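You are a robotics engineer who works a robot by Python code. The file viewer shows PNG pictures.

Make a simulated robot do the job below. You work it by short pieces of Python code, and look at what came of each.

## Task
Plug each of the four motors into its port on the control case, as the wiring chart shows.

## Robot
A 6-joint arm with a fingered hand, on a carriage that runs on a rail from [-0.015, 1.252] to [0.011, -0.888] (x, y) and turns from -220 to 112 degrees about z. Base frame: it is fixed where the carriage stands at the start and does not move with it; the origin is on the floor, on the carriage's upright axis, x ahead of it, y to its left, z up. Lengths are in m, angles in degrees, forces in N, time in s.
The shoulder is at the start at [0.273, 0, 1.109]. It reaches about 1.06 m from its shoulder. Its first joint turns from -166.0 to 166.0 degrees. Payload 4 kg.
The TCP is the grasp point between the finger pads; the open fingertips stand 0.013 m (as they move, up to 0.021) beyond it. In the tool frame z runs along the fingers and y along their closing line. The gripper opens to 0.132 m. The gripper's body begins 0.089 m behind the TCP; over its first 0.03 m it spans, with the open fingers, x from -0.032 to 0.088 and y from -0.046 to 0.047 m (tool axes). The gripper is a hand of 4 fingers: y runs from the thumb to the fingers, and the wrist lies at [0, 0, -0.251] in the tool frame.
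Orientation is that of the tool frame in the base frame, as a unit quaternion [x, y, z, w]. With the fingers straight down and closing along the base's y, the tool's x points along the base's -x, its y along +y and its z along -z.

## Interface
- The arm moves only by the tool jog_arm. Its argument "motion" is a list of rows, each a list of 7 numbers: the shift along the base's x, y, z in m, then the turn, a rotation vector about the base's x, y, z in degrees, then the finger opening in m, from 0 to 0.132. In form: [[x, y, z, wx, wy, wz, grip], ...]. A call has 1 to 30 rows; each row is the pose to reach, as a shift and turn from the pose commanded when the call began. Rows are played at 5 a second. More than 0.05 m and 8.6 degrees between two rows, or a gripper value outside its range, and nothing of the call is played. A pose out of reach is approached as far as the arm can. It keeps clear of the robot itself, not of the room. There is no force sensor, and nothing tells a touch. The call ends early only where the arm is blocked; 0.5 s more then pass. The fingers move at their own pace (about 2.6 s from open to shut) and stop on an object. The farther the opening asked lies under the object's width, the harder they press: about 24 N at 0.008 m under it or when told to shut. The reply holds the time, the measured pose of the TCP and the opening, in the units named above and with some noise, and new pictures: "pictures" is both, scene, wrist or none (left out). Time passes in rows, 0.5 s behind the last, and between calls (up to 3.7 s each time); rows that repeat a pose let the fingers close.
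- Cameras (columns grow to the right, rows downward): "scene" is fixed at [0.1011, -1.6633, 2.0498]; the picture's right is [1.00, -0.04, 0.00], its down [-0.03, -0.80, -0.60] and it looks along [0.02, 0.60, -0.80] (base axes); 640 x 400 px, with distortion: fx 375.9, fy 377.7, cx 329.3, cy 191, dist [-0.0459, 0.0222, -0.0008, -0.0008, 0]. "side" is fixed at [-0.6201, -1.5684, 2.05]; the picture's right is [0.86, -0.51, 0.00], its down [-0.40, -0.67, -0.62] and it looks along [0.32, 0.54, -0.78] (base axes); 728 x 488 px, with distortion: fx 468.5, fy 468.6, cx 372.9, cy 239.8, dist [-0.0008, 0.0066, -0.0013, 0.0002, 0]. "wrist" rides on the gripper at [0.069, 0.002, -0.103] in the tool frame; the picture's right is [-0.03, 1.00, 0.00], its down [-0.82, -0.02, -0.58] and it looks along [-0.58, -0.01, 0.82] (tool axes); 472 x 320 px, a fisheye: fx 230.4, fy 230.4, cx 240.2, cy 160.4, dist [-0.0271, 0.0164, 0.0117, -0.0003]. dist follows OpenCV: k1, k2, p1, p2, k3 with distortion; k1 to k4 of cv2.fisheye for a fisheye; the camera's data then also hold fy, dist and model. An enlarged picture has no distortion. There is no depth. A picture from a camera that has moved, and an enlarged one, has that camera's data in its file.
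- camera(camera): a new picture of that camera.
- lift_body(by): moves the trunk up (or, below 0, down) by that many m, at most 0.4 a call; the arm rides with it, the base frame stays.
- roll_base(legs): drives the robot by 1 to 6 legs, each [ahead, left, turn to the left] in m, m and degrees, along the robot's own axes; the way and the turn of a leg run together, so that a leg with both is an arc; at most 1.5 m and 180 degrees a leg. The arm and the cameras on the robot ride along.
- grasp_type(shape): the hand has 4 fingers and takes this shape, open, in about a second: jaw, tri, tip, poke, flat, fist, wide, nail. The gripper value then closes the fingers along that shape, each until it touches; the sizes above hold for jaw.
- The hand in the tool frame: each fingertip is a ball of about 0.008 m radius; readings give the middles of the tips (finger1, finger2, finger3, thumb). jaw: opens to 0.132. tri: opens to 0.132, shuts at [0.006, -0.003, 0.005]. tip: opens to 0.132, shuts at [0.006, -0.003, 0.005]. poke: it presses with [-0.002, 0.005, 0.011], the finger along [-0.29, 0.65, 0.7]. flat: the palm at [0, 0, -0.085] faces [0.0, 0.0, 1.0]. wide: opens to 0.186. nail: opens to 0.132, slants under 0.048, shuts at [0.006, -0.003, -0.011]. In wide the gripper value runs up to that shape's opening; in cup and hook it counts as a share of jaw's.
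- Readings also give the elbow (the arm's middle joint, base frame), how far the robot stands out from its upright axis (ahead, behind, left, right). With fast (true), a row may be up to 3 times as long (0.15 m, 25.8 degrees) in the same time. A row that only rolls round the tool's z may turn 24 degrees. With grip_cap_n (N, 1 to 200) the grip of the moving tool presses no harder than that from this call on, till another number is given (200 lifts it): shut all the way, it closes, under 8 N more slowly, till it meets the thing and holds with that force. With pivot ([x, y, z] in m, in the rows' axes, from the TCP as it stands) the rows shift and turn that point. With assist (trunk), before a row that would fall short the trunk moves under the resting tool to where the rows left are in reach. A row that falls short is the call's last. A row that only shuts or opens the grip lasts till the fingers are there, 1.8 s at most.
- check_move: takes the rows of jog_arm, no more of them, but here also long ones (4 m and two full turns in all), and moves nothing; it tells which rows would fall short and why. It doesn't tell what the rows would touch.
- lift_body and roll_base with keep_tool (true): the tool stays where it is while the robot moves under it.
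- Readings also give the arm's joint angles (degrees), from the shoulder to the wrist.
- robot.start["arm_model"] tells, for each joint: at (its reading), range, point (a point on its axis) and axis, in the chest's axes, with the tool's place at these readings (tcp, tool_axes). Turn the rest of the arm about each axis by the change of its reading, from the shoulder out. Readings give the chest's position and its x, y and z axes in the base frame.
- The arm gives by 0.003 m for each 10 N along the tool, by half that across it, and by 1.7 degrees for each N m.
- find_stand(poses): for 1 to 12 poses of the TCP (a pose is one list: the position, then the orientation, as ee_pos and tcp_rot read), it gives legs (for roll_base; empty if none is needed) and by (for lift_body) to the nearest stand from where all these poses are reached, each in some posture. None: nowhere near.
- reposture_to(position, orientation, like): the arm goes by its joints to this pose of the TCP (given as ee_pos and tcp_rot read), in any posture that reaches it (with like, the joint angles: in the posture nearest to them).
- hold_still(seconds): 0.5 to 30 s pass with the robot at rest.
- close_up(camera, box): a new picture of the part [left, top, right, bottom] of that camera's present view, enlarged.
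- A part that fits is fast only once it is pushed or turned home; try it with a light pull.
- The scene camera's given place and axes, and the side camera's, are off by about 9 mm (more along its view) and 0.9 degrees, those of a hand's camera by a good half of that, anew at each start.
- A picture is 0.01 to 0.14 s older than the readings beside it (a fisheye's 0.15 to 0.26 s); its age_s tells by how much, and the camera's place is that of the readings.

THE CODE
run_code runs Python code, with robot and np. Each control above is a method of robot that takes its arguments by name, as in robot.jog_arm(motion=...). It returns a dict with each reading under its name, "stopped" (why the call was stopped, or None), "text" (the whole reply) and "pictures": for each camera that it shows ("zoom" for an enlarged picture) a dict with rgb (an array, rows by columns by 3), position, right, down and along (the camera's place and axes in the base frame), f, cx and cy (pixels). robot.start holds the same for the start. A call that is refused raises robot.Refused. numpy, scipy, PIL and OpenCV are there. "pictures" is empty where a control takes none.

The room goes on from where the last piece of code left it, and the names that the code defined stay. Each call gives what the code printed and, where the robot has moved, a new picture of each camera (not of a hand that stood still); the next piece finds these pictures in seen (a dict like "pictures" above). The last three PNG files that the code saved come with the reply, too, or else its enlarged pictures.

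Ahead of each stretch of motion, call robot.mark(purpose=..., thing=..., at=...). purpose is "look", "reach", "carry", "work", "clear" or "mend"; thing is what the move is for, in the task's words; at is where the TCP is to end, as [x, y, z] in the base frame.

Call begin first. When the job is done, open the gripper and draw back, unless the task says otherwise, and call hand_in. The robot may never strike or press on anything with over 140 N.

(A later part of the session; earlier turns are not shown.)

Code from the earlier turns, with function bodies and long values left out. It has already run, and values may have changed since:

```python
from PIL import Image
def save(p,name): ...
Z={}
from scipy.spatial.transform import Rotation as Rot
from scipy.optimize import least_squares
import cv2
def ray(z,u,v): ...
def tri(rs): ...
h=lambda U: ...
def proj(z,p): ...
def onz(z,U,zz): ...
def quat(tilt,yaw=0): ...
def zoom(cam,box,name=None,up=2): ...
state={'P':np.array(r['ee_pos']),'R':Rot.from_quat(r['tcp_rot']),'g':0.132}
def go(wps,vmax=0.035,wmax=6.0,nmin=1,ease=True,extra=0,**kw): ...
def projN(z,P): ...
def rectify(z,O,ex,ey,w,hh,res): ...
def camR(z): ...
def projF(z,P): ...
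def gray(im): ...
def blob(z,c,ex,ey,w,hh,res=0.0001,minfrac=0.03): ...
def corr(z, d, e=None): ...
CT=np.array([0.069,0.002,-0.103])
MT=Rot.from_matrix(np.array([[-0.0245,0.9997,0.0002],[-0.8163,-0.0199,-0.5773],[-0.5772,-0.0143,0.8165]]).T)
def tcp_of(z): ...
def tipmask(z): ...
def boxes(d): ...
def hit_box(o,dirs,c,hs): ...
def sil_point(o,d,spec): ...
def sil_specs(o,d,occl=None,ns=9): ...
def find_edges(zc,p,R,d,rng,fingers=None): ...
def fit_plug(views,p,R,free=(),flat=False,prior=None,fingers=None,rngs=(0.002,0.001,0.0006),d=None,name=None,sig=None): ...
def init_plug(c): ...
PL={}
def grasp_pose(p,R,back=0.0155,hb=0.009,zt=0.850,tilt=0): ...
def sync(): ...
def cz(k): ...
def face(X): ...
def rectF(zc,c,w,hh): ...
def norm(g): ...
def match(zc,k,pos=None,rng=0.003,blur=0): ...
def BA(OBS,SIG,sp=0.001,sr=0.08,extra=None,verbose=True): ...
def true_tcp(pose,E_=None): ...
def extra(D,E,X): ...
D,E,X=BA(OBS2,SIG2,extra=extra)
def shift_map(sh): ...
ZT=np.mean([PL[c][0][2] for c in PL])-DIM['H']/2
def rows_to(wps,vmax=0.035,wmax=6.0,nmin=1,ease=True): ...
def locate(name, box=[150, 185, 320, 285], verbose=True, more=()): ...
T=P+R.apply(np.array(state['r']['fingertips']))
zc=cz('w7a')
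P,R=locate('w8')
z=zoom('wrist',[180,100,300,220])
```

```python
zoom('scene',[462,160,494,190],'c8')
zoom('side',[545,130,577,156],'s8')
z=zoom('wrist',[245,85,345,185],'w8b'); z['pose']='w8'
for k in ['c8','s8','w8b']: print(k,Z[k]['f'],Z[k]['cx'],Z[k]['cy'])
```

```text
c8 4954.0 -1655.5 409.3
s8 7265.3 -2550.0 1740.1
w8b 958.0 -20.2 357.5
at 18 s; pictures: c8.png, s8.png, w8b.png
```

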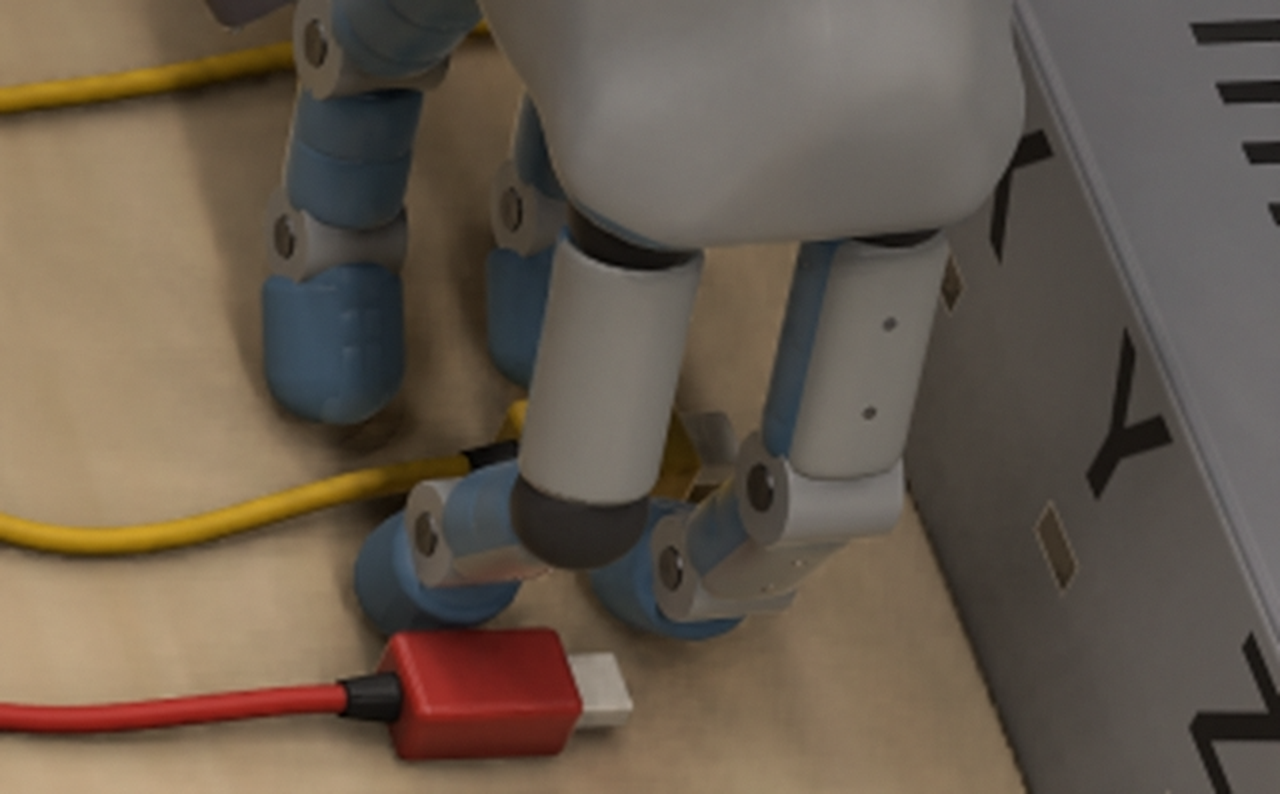

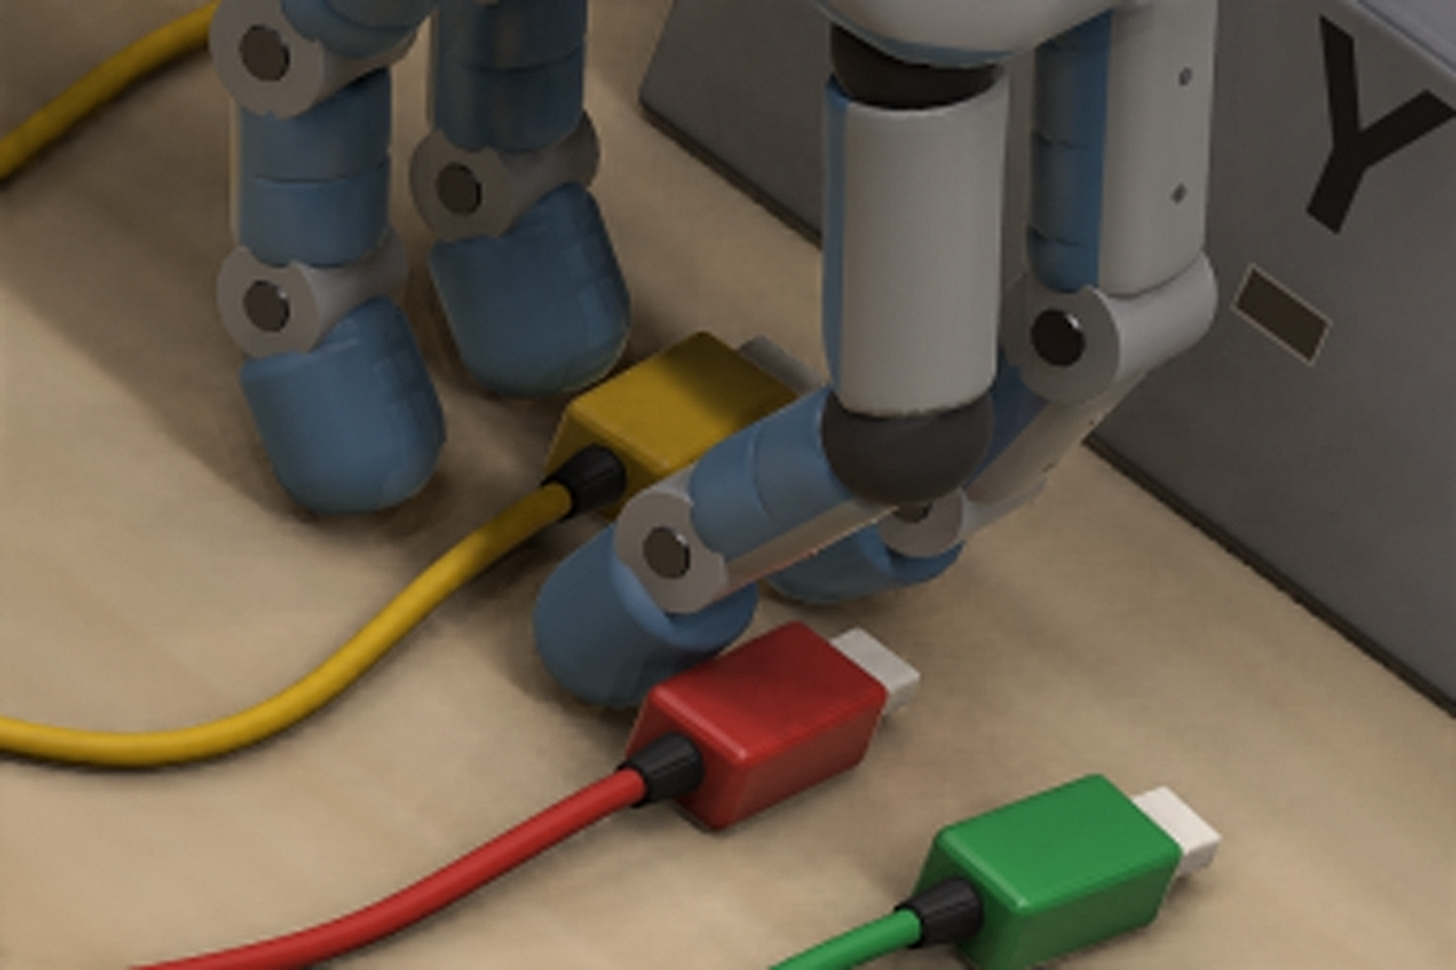

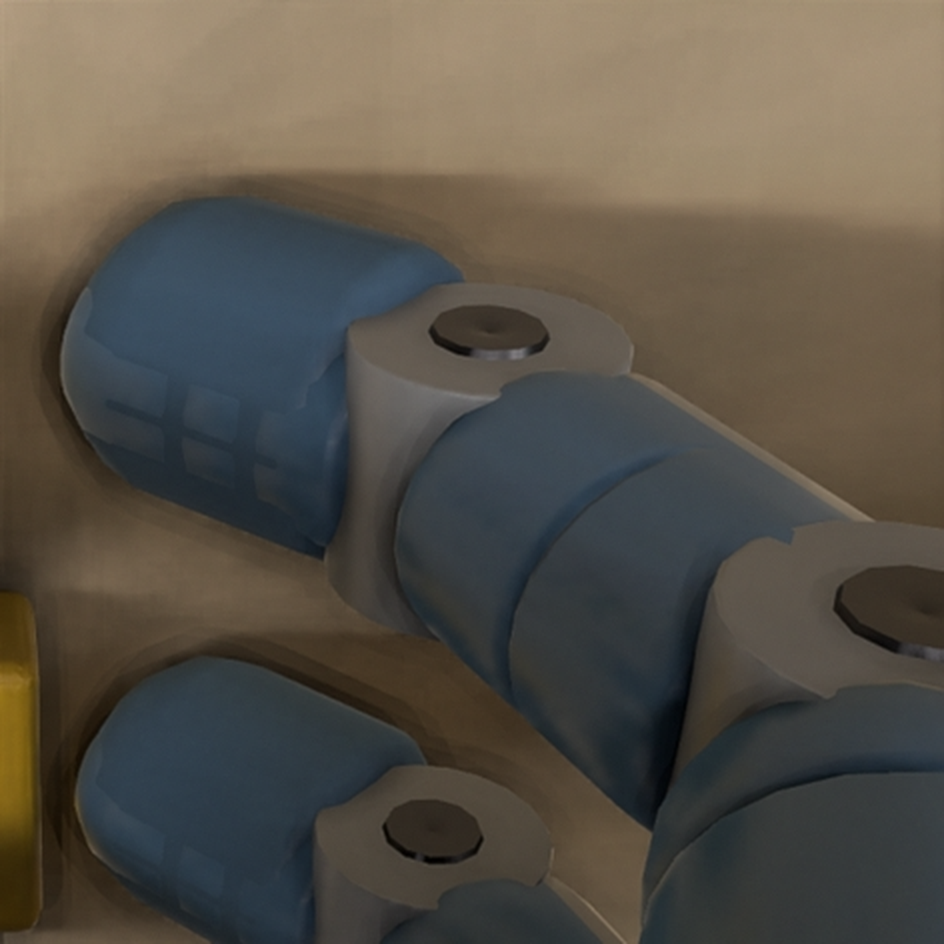

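```python
ol={'s8':[(246,385),(258,430),(280,485),(305,507),(340,514),(385,505),(420,483),(445,435),(432,378),(410,322)],
'c8':[(263,300),(265,370),(275,402),(300,419),(335,424),(372,414),(395,392),(404,360),(403,290)],
'w8b':[(390,235),(320,215),(240,197),(180,207),(130,240),(85,285),(62,350),(75,410),(110,470),(200,512),(300,550)]}
Pt,Rt=true_tcp('w8'); c0=Pt+Rt.apply([0.018,0.0177,0.0048])
def sdf(P,x):
    c=c0+x[:3];phi=x[3]*50+0.8; Rx,Rn,rc=x[4:7]
    ax=Rt.apply([0,-np.sin(phi),np.cos(phi)]); exx=Rt.apply([1,0,0]); n=np.cross(ax,exx)
    q=P-c; a=q@ax; rr=np.hypot(q@exx,(q@n)*Rx/Rn)
    d1=rr-(Rx-rc); d2=a-(0.008-rc)
    return np.hypot(np.maximum(d1,0),np.maximum(d2,0))+np.minimum(np.maximum(d1,d2),0)-rc+np.maximum(-a-0.016,0)*5
rays=[ray(cz(k),*h(U)) for k in ol for U in ol[k]]
def f(x):
    res=[]
    for o,d in rays:
        t=(c0-o)@d+np.linspace(-0.025,0.025,400); res.append(sdf(o+t[:,None]*d,x).min())
    return np.array(res)*1e3
s=least_squares(f,[0,0,0,0,0.0115,0.0115,0.007],x_scale=1e-3)
print((s.x*1e3).round(2),np.degrees(s.x[3]*50+.8),np.sqrt((s.fun**2).mean()))
g=np.stack(np.meshgrid(*[np.arange(-0.018,0.018,0.0002)]*3,indexing='ij'),-1).reshape(-1,3)
Pin=(c0+g)[sdf(c0+g,s.x)<0]
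print('lowest h',Pin[:,2].min()-ZT)
yy=Rt.inv().apply(Pin-Pt); i=yy[:,1]<yy[:,1].min()+0.0001; print('innermost tool',yy[i].mean(0),'h',Pin[i,2].mean()-ZT)
print('joint cap',Rt.inv().apply(tri([ray(cz('s8'),*h((266,307))),ray(cz('c8'),*h((283,237))),ray(cz('w8b'),*h((490,326)))])[0]-Pt), Rt.inv().apply(tri([ray(cz('s8'),*h((264,54))),ray(cz('c8'),*h((314,44)))])[0]-Pt))
```

```text
[ 2.06  2.06 -5.    0.04 10.45  9.92  9.42] 45.96305322986484 0.4000294482108081
lowest h -0.00048698824520199135
innermost tool [0.01486368 0.01085249 0.00858571] h 0.009513011754797907
joint cap [ 0.0242879   0.03402013 -0.00675518] [ 0.02484487  0.0455103  -0.0388953 ]
at 18 s; pictures: none, as the robot has not moved
```

```python
r=go([(state['P'],state['R'],0.008)],nmin=1,extra=2)
robot.mark(purpose='carry',thing='plug of the LIFT motor, out from under port X',at=[0.70,-0.655,0.866])
r=go([(state['P']+[-0.001,0.002,0.010],state['R'],0.008),(np.array([0.707,-0.678,0.884]),quat(0,9),0.008)],vmax=0.012,extra=1)
P,R=locate('w9')
z=zoom('wrist',[190,130,280,220],'w9a'); z['pose']='w9'
zoom('scene',[425,135,505,200],'c9')
zoom('side',[535,120,595,165],'s9')
```

```text
rows 3 stopped None t 19.9 pos [0.7174, -0.7053, 0.8655] err mm [ 0.5 -1.5 -1.1] roterr [0.11 0.23 0.06] grip 0.0094
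 tips [[0.0175, 0.0056, 0.0029], [-0.0177, 0.0141, 0.0043], [-0.0186, -0.0138, 0.005], [0.0185, -0.0082, 0.0028]] chest [0.2789, -0.4854, 1.1085]
rows 6 stopped None t 21.6 pos [0.7085, -0.6788, 0.8818] err mm [ 1.5 -0.8 -2.2] roterr [-0.11 -0.01  0.06] grip 0.0078
 tips [[0.0186, 0.0108, 0.0049], [-0.0176, 0.0152, 0.0068], [-0.0175, -0.0142, 0.0063], [0.0186, -0.0118, 0.0045]] chest [0.2789, -0.4854, 1.1085]
w9 feats ['Xtl', 'Xtr', 'Xbl', 'Xbr'] rms 0.35 E [ 1.09  0.98 -0.4 ] [-0.01 -0.01  0.01] sd [0.85 0.31 0.5 ] 
  tcp [ 0.7079 -0.6776  0.8827] minus commanded [ 0.94  0.39 -1.32] [ 0.04  0.02 -0.15]
at 22 s; pictures: scene, wrist, side, w9a.png, c9.png, s9.png
```

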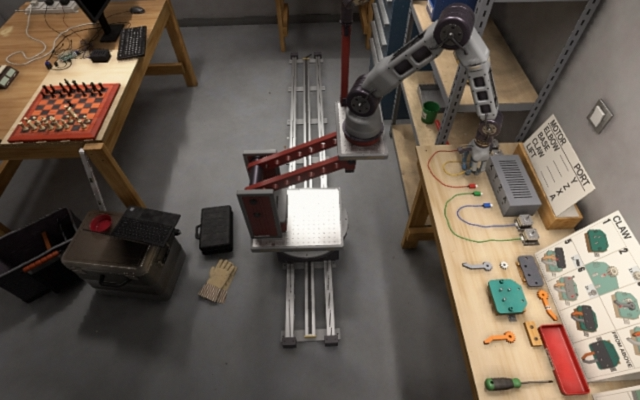

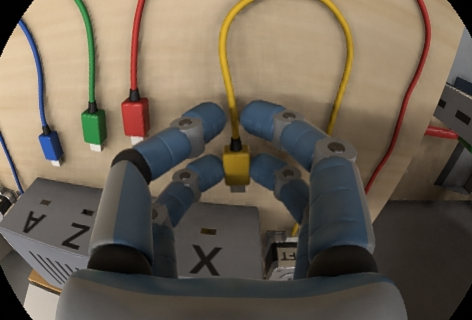

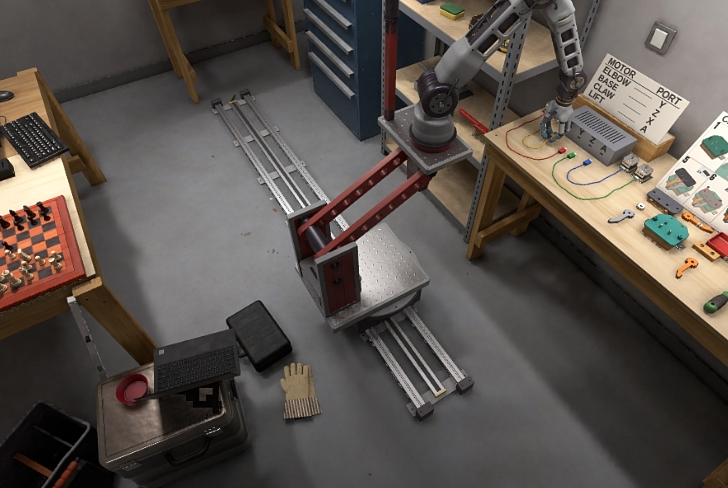

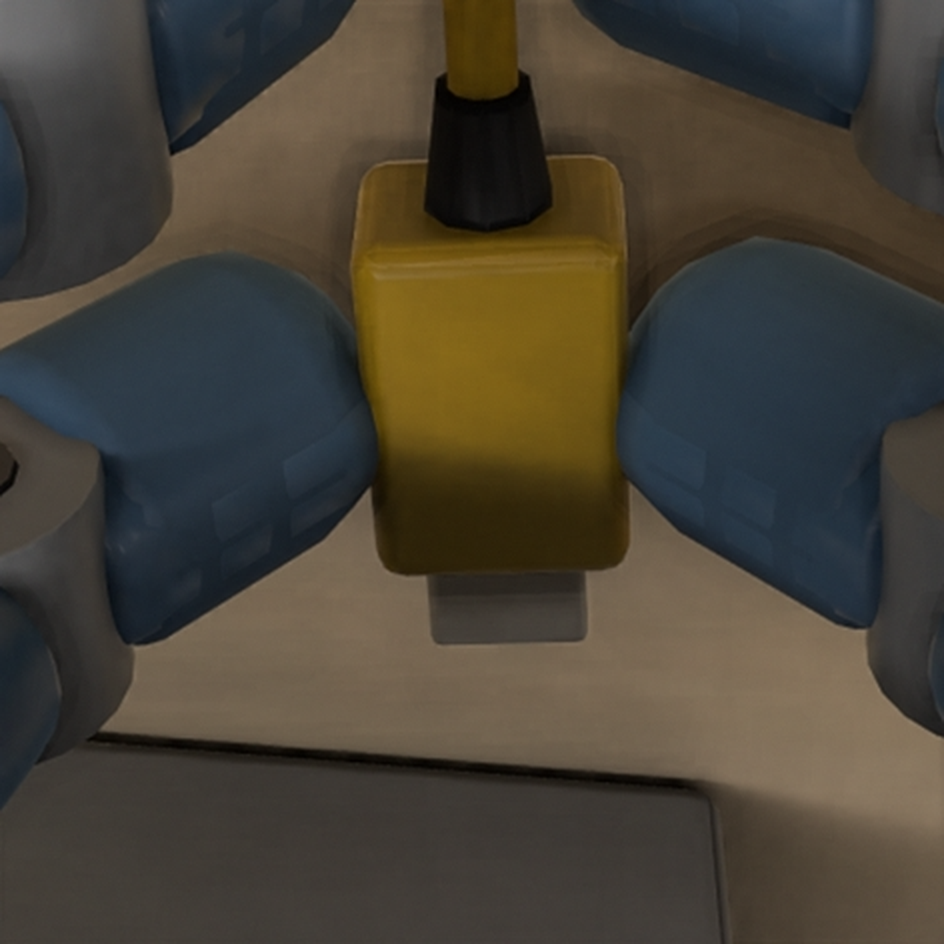

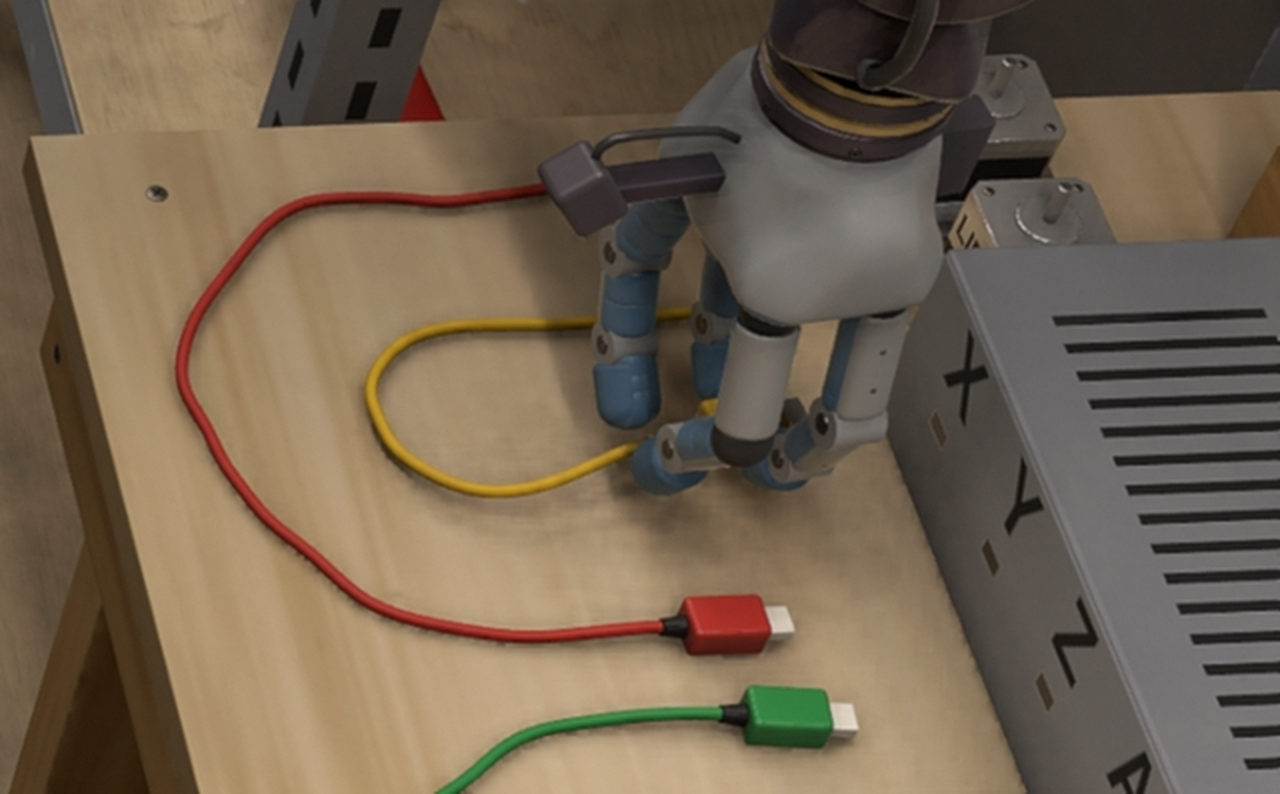

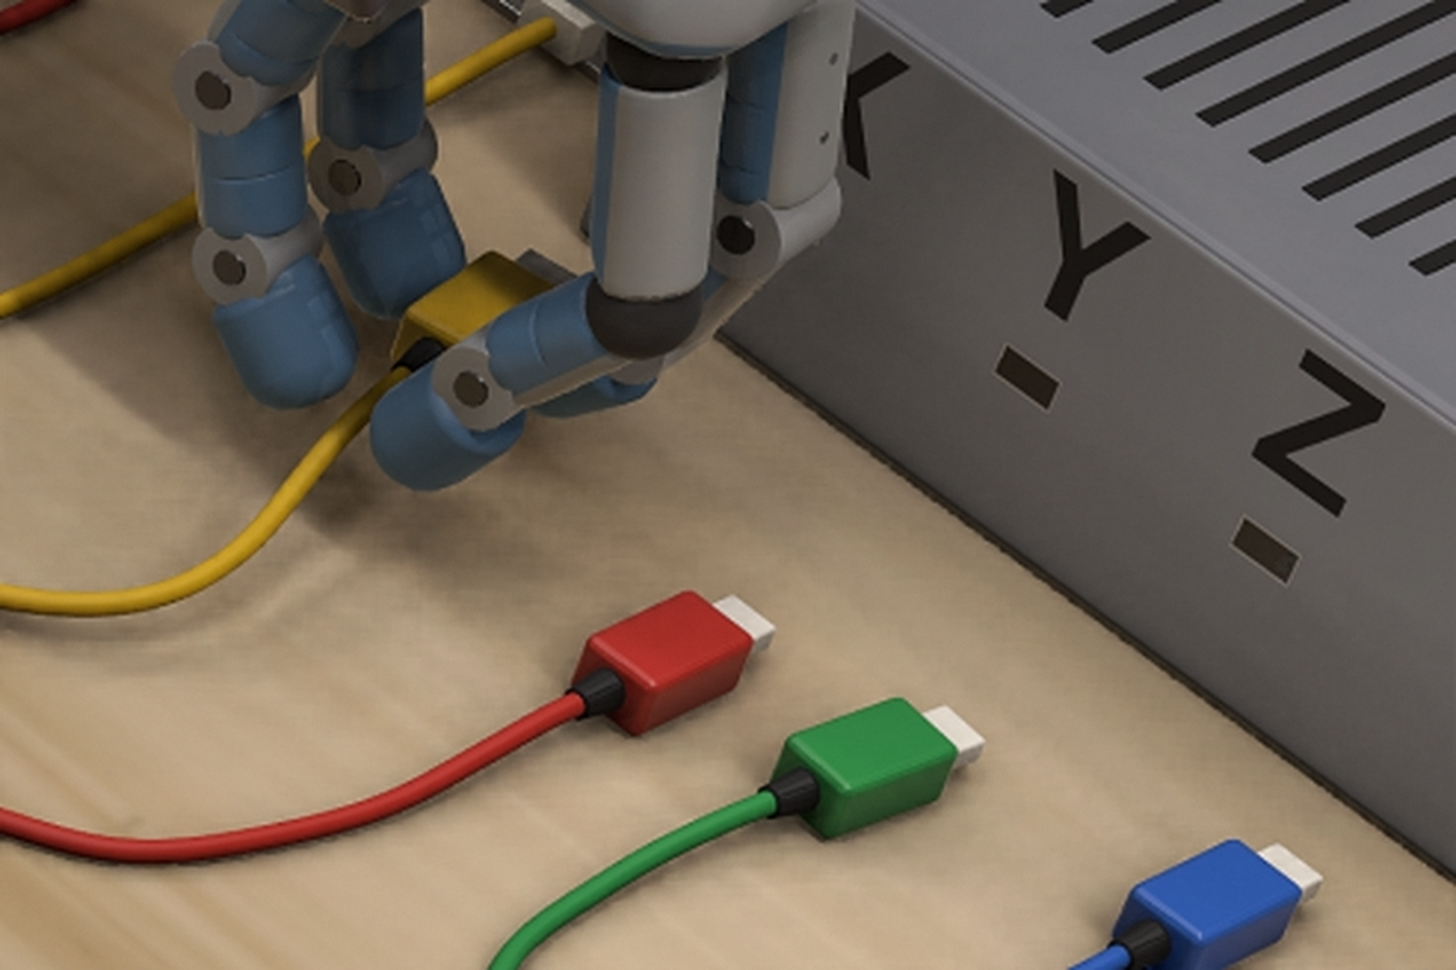

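```python
def inhand(pose,p,R):
    P,Rt=true_tcp(pose); return Rt.inv().apply(p-P),Rt.inv()*R
def from_hand(pose,q,Rq):
    P,Rt=true_tcp(pose); return P+Rt.apply(q),Rt*Rq
def pads(pose):
    P,Rt=true_tcp(pose); t=np.array(Z[pose]['r']['fingertips'])+[-0.003,0,0.004]; t[:,1]+=np.sign(t[:,1])*0.002
    return P+Rt.apply(t)
q0,Rq0=inhand('w8',*PL['y']); print('before',q0.round(4),(Rq0*quat(0)).as_euler('xyz',degrees=True).round(2))
p,R=from_hand('w9',q0,Rq0)
p,R,_=fit_plug([cz('w9a')],p,R,fingers=pads('w9'),rngs=(0.0015,0.0008,0.0004),name='fit')
q1,Rq1=inhand('w9',p,R); print('after',q1.round(4),(Rq1*quat(0)).as_euler('xyz',degrees=True).round(2))
for U in [(690,313),(590,322),(450,326),(395,348),(372,395)]: print(onz(cz('c9'),h(U),ZT+0.002).round(3))
for U in [(550,28),(430,90),(190,208),(10,302)]: print(onz(cz('s9'),h(U),ZT+0.002).round(3))
```

```text
before [-0.033   0.0007  0.0116] [ 0.02 -0.02 -0.12]
fit p [ 0.738  -0.6719  0.8725] rpy [ 2.02 -2.2   9.26] n [42] rms 1.41 sd mm [0.41 0.07 0.45] deg [0.45 0.32 0.16] {}
after [-0.0306  0.001   0.0102] [-1.98 -2.21 -0.41]
[ 0.734 -0.607  0.85 ]
[ 0.698 -0.61   0.85 ]
[ 0.649 -0.61   0.85 ]
[ 0.627 -0.62   0.85 ]
[ 0.614 -0.641  0.85 ]
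[ 0.825 -0.603  0.85 ]
[ 0.792 -0.605  0.85 ]
[ 0.729 -0.607  0.85 ]
[ 0.682 -0.61   0.85 ]
at 22 s; pictures: fit.png
```

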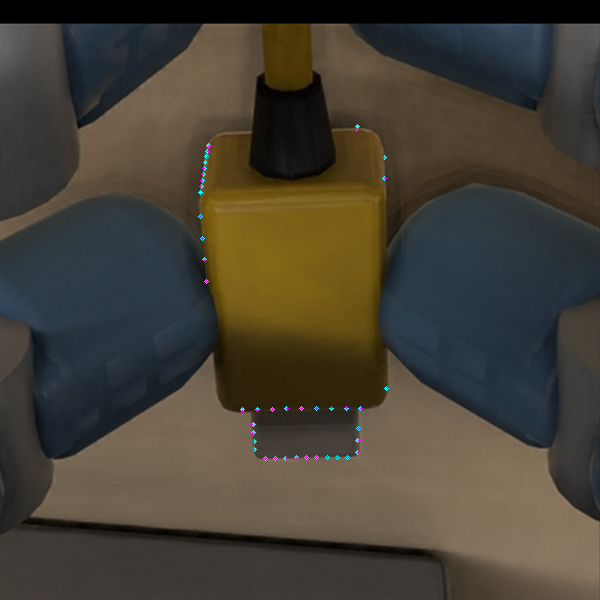

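```python
def toolcam(z):
    # the picture's camera in the (map) tool frame
    M=MT*Rot.from_rotvec(D['wrist'][3:6]); m=M.as_matrix(); z2=dict(z)
    z2.update(position=CT+MT.apply(D['wrist'][:3]),right=m[:,0],down=m[:,1],along=m[:,2]); return z2
def reproj(z,f,cx,cy,size):
    s=f/z['f']; A=np.array([[s,0,cx-s*z['cx']],[0,s,cy-s*z['cy']]])
    return cv2.warpAffine(z['rgb'],A,size,flags=cv2.INTER_CUBIC)
a=reproj(Z['w8a'],3600,420,500,(800,1100)); b=reproj(Z['w9a'],3600,420,500,(800,1100))
g=lambda im:(255*(im/255.)**0.7).astype(np.uint8)
Image.fromarray(np.hstack([g(a),g(b)])).save('cmp.png')
mix=np.dstack([g(a)[...,0],g(b)[...,0],g(b)[...,0]]); Image.fromarray(mix).save('mix.png')
```

```text
at 22 s; pictures: cmp.png, mix.png
```

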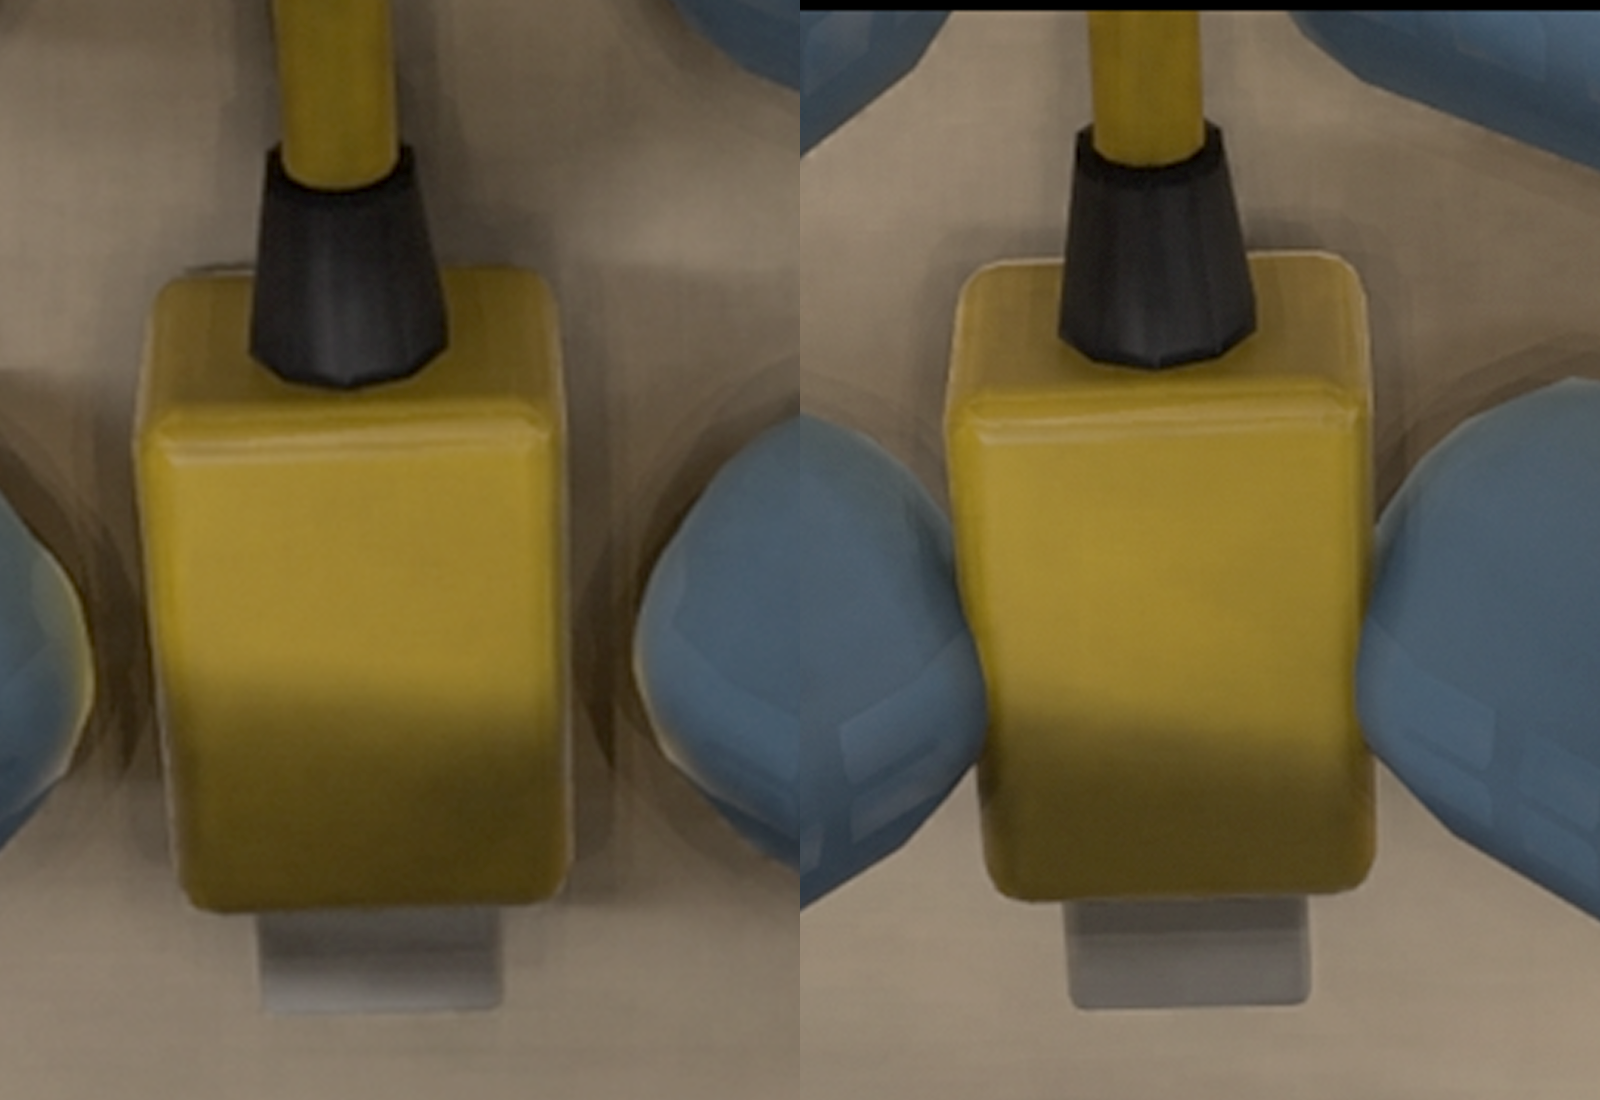

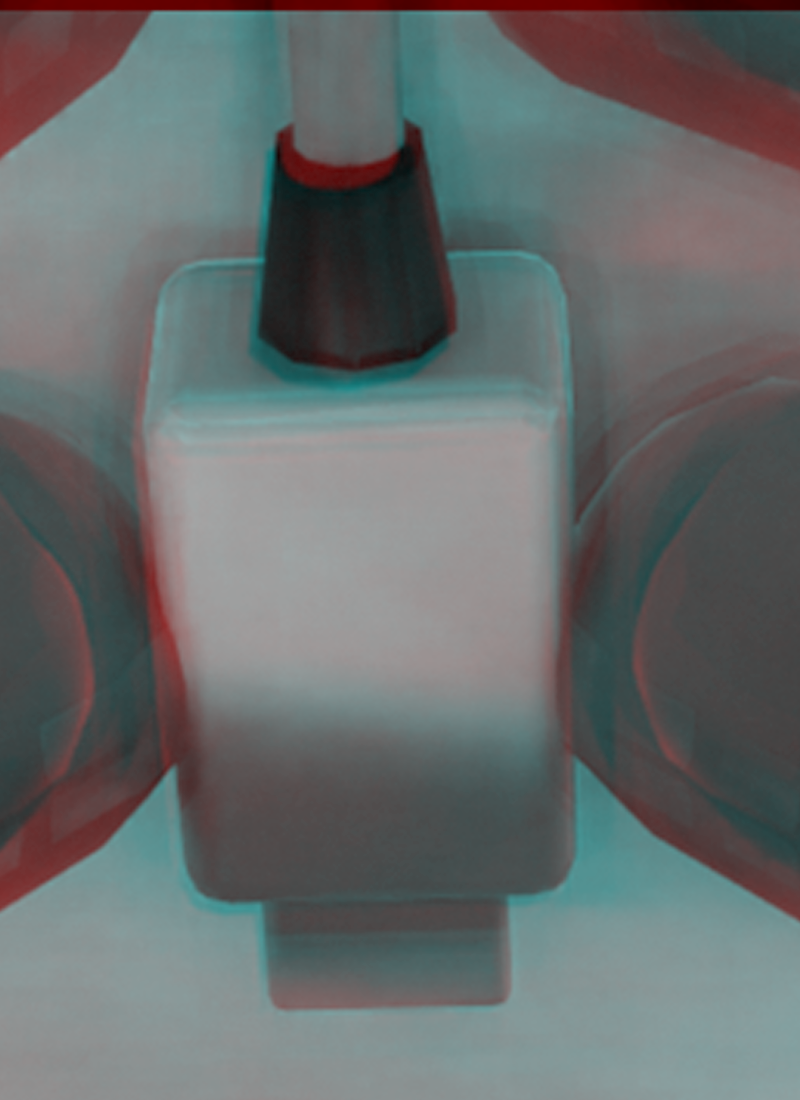

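```python
r=go([(np.array([0.698,-0.654,0.880]),quat(0,14),0.008),(np.array([0.6945,-0.6480,0.8678]),quat(0,15),0.008)],vmax=0.012)
robot.mark(purpose='clear',thing='plug of the LIFT motor',at=[0.694,-0.652,0.895])
r=go([(state['P'],state['R'],0.025)],nmin=1,extra=1)
print(r['text'])
PADT=np.array([-0.021,0,0.0085])
def grasp_pose(p,R,back=0.016,z=0.8662):
    yaw=R.as_euler('xyz',degrees=True)[2]; Rt=quat(0,yaw)
    P=p+R.apply([-back,0,0])-Rt.apply([PADT[0],0.0004,0]); P[2]=z
    return P,Rt
G,RG=grasp_pose(*PL['g']); print(G)
robot.mark(purpose='reach',thing='plug of the CLAW motor',at=G.tolist())
r=go([(state['P']+[0,-0.002,0.022],quat(0,14.5),0.025),(np.array([0.693,-0.70,0.905]),quat(0,7),0.025),(G+[0,0.008,0.032],quat(0,-4.5),0.025),(G+[0,0,0.019],RG,0.025)],vmax=0.025,wmax=4,extra=1)
P,R=locate('w10',box=[130,170,330,285])
z=zoom('wrist',[197,125,275,203],'w10a'); z['pose']='w10'
zoom('scene',[425,135,515,215],'c10')
```

```text
rows 5 stopped None t 23.2 pos [0.6967, -0.6492, 0.8657] err mm [ 2.2 -1.2 -2.1] roterr [-0.11 -0.01 -0.18] grip 0.0087
 tips [[0.0186, 0.0108, 0.0049], [-0.0178, 0.0138, 0.0053], [-0.0175, -0.0142, 0.0063], [0.0186, -0.0118, 0.0045]] chest [0.2789, -0.4854, 1.1084]
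rows 2 stopped None t 24.6 pos [0.6966, -0.6493, 0.8657] err mm [ 2.1 -1.3 -2.1] roterr [-0.11 -0.01 -0.18] grip 0.0248
 tips [[0.0175, 0.0193, 0.004], [-0.0178, 0.0174, 0.0034], [-0.0183, -0.019, 0.004], [0.0186, -0.0204, 0.0049]] chest [0.2789, -0.4854, 1.1085]
time_s: 24.6
ee_pos: [0.6966, -0.6493, 0.8657]
tcp_rot: [-0.129, 0.992, -0.001, 0.0]
grip_width: 0.0248
shape: tip
fingertips: [[0.0175, 0.0193, 0.004], [-0.0178, 0.0174, 0.0034], [-0.0183, -0.019, 0.004], [0.0186, -0.0204, 0.0049]]
joint angles: [21.0, 32.4, 0.0, 124.1, -0.2, 23.3, -126.1]
elbow: [0.5213, -0.5812, 1.4441]
joints allow a turn about the tool's z of: [300.0, -40.0]
trunk travel left (down, up): [-0.425, 0.203]
robot x, y, heading: [0.0035, -0.4815, -0.2]
stands out: [0.75, 0.3, 1.968, 0.637]
chest position: [0.2789, -0.4854, 1.1085]
chest axes: [[1.0, -0.0066, 0.0], [0.0066, 1.0, 0.0], [0.0, 0.0, 1.0]]
[ 0.69235002 -0.78438452  0.8662    ]
rows 11 stopped None t 27.7 pos [0.6919, -0.786, 0.8822] err mm [-0.5 -1.6 -3. ] roterr [0.01 0.23 0.26] grip 0.0248
 tips [[0.0175, 0.0193, 0.004], [-0.0173, 0.0203, 0.0049], [-0.0174, -0.0208, 0.0048], [0.0186, -0.0204, 0.0049]] chest [0.2789, -0.4853, 1.1085]
w10 feats ['Z', 'Zbl', 'Zbr'] rms 0.39 E [ 0.87 -0.4  -0.79] [-0. -0. -0.] sd [1.16 0.38 0.72] 
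  tcp [ 0.6919 -0.7843  0.8846] minus commanded [-0.48  0.09 -0.59] [0.11 0.15 0.19]
at 28 s; pictures: scene, wrist, side, w10a.png, c10.png
```

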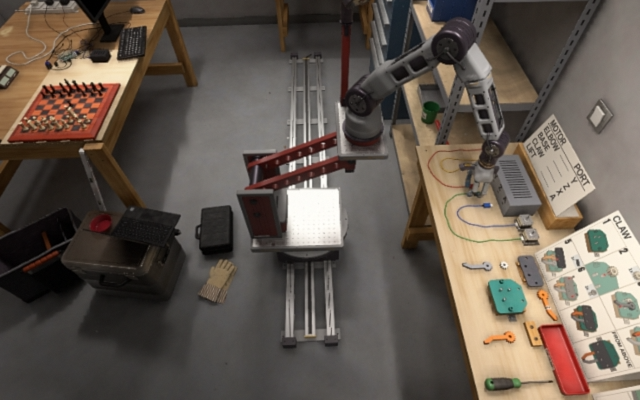

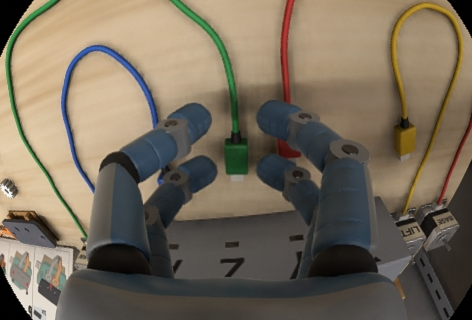

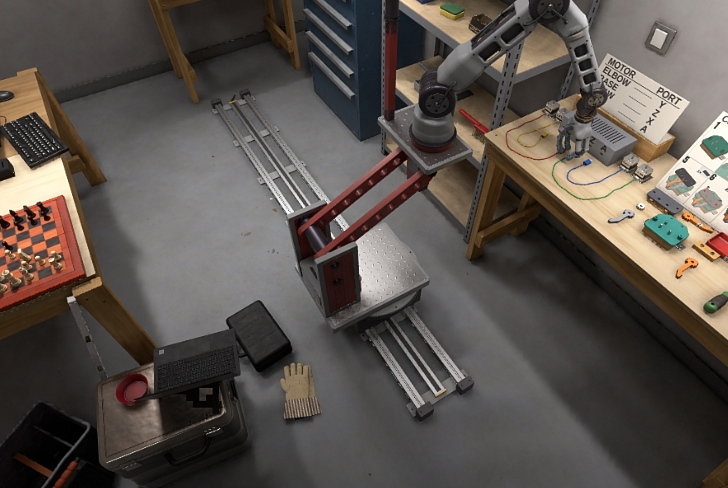

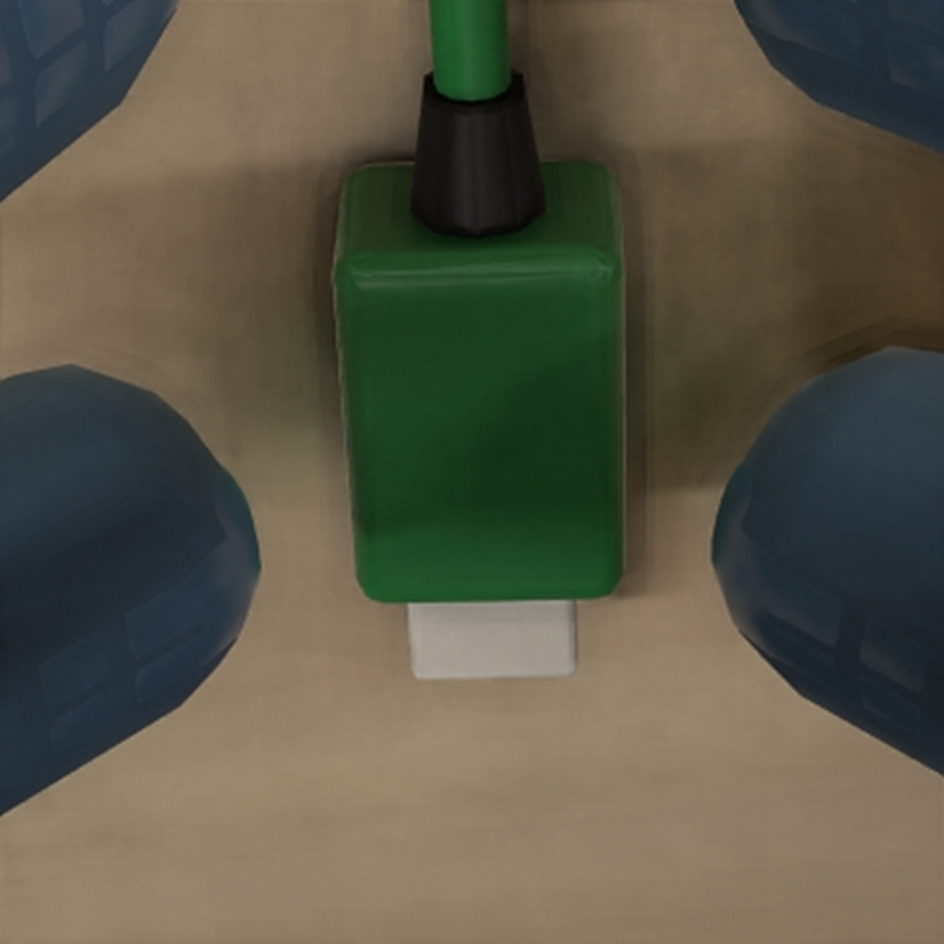

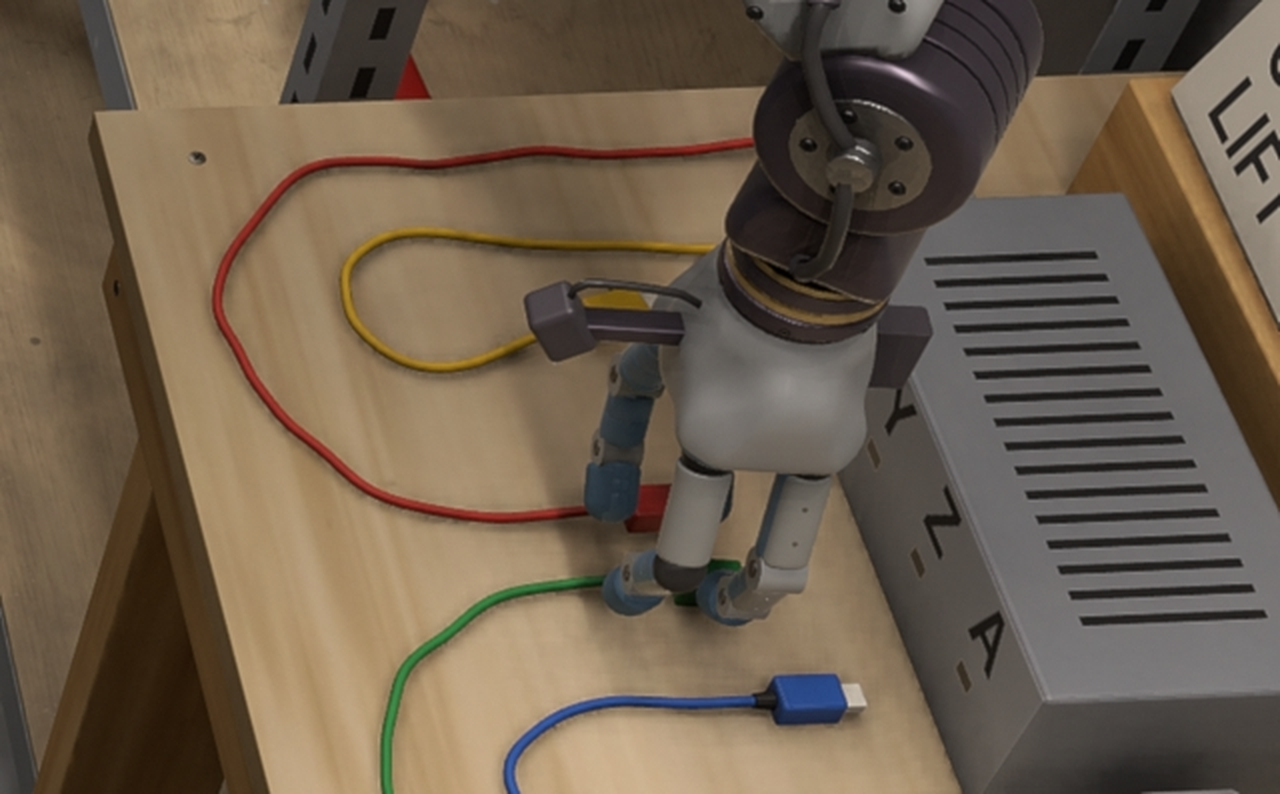

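```python
pg,Rg,_=fit_plug([cz('w10a')],*PL['g'],flat=True,rngs=(0.002,0.001,0.0005),prior=lambda p,R:np.array([(p[2]-PL['g'][0][2])/0.00002])); print(PL['g'][0])
state['P'],state['R']=P,R
G,RG=grasp_pose(pg,Rg,z=0.8655)
r=go([(G+[0,-0.0003,0.008],RG,0.0213),(G+[0,-0.0003,0],RG,0.0213)],vmax=0.008,extra=1)
P,R=locate('w11',box=[130,170,330,285])
PB=[196,128,276,208]
z=zoom('wrist',PB,'w11a'); z['pose']='w11'
pg2,Rg2,_=fit_plug([cz('w11a')],pg,Rg,flat=True,rngs=(0.002,0.001,0.0005),prior=lambda p,R:np.array([(p[2]-PL['g'][0][2])/0.00002]))
print(inhand('w11',pg2,Rg2)[0])
zoom('side',[540,135,600,175],'s11')
```

```text
fit p [ 0.7291 -0.7876  0.8543] rpy [-0.11 -0.04 -5.73] n [64] rms 2.31 sd mm [0.03 0.04 0.03] deg [0.17 0.11 0.12] {}
[ 0.72920326 -0.78770093  0.85432672]
rows 5 stopped None t 29.1 pos [0.692, -0.7851, 0.8648] err mm [-0.2 -0.5 -0.7] roterr [ 0.23  0.1  -0.35] grip 0.022
 tips [[0.0179, 0.0182, 0.005], [-0.0177, 0.0184, 0.0049], [-0.0179, -0.0184, 0.0051], [0.0193, -0.0192, 0.0054]] chest [0.2789, -0.4854, 1.1085]
w11 feats ['Z'] rms 0.2 E [-0.19  0.61 -0.53] [0.01 0.01 0.01] sd [1.34 0.42 0.82] 
  tcp [ 0.692  -0.7832  0.8659] minus commanded [-0.23  1.38  0.42] [ 0.02  0.12 -0.41]
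fit p [ 0.729  -0.7877  0.8543] rpy [-0.13 -0.08 -5.77] n [58] rms 2.36 sd mm [0.03 0.04 0.02] deg [0.19 0.12 0.12] {}
[-0.03733025 -0.00051475  0.01150934]
at 29 s; pictures: scene, wrist, side, w11a.png, s11.png
```

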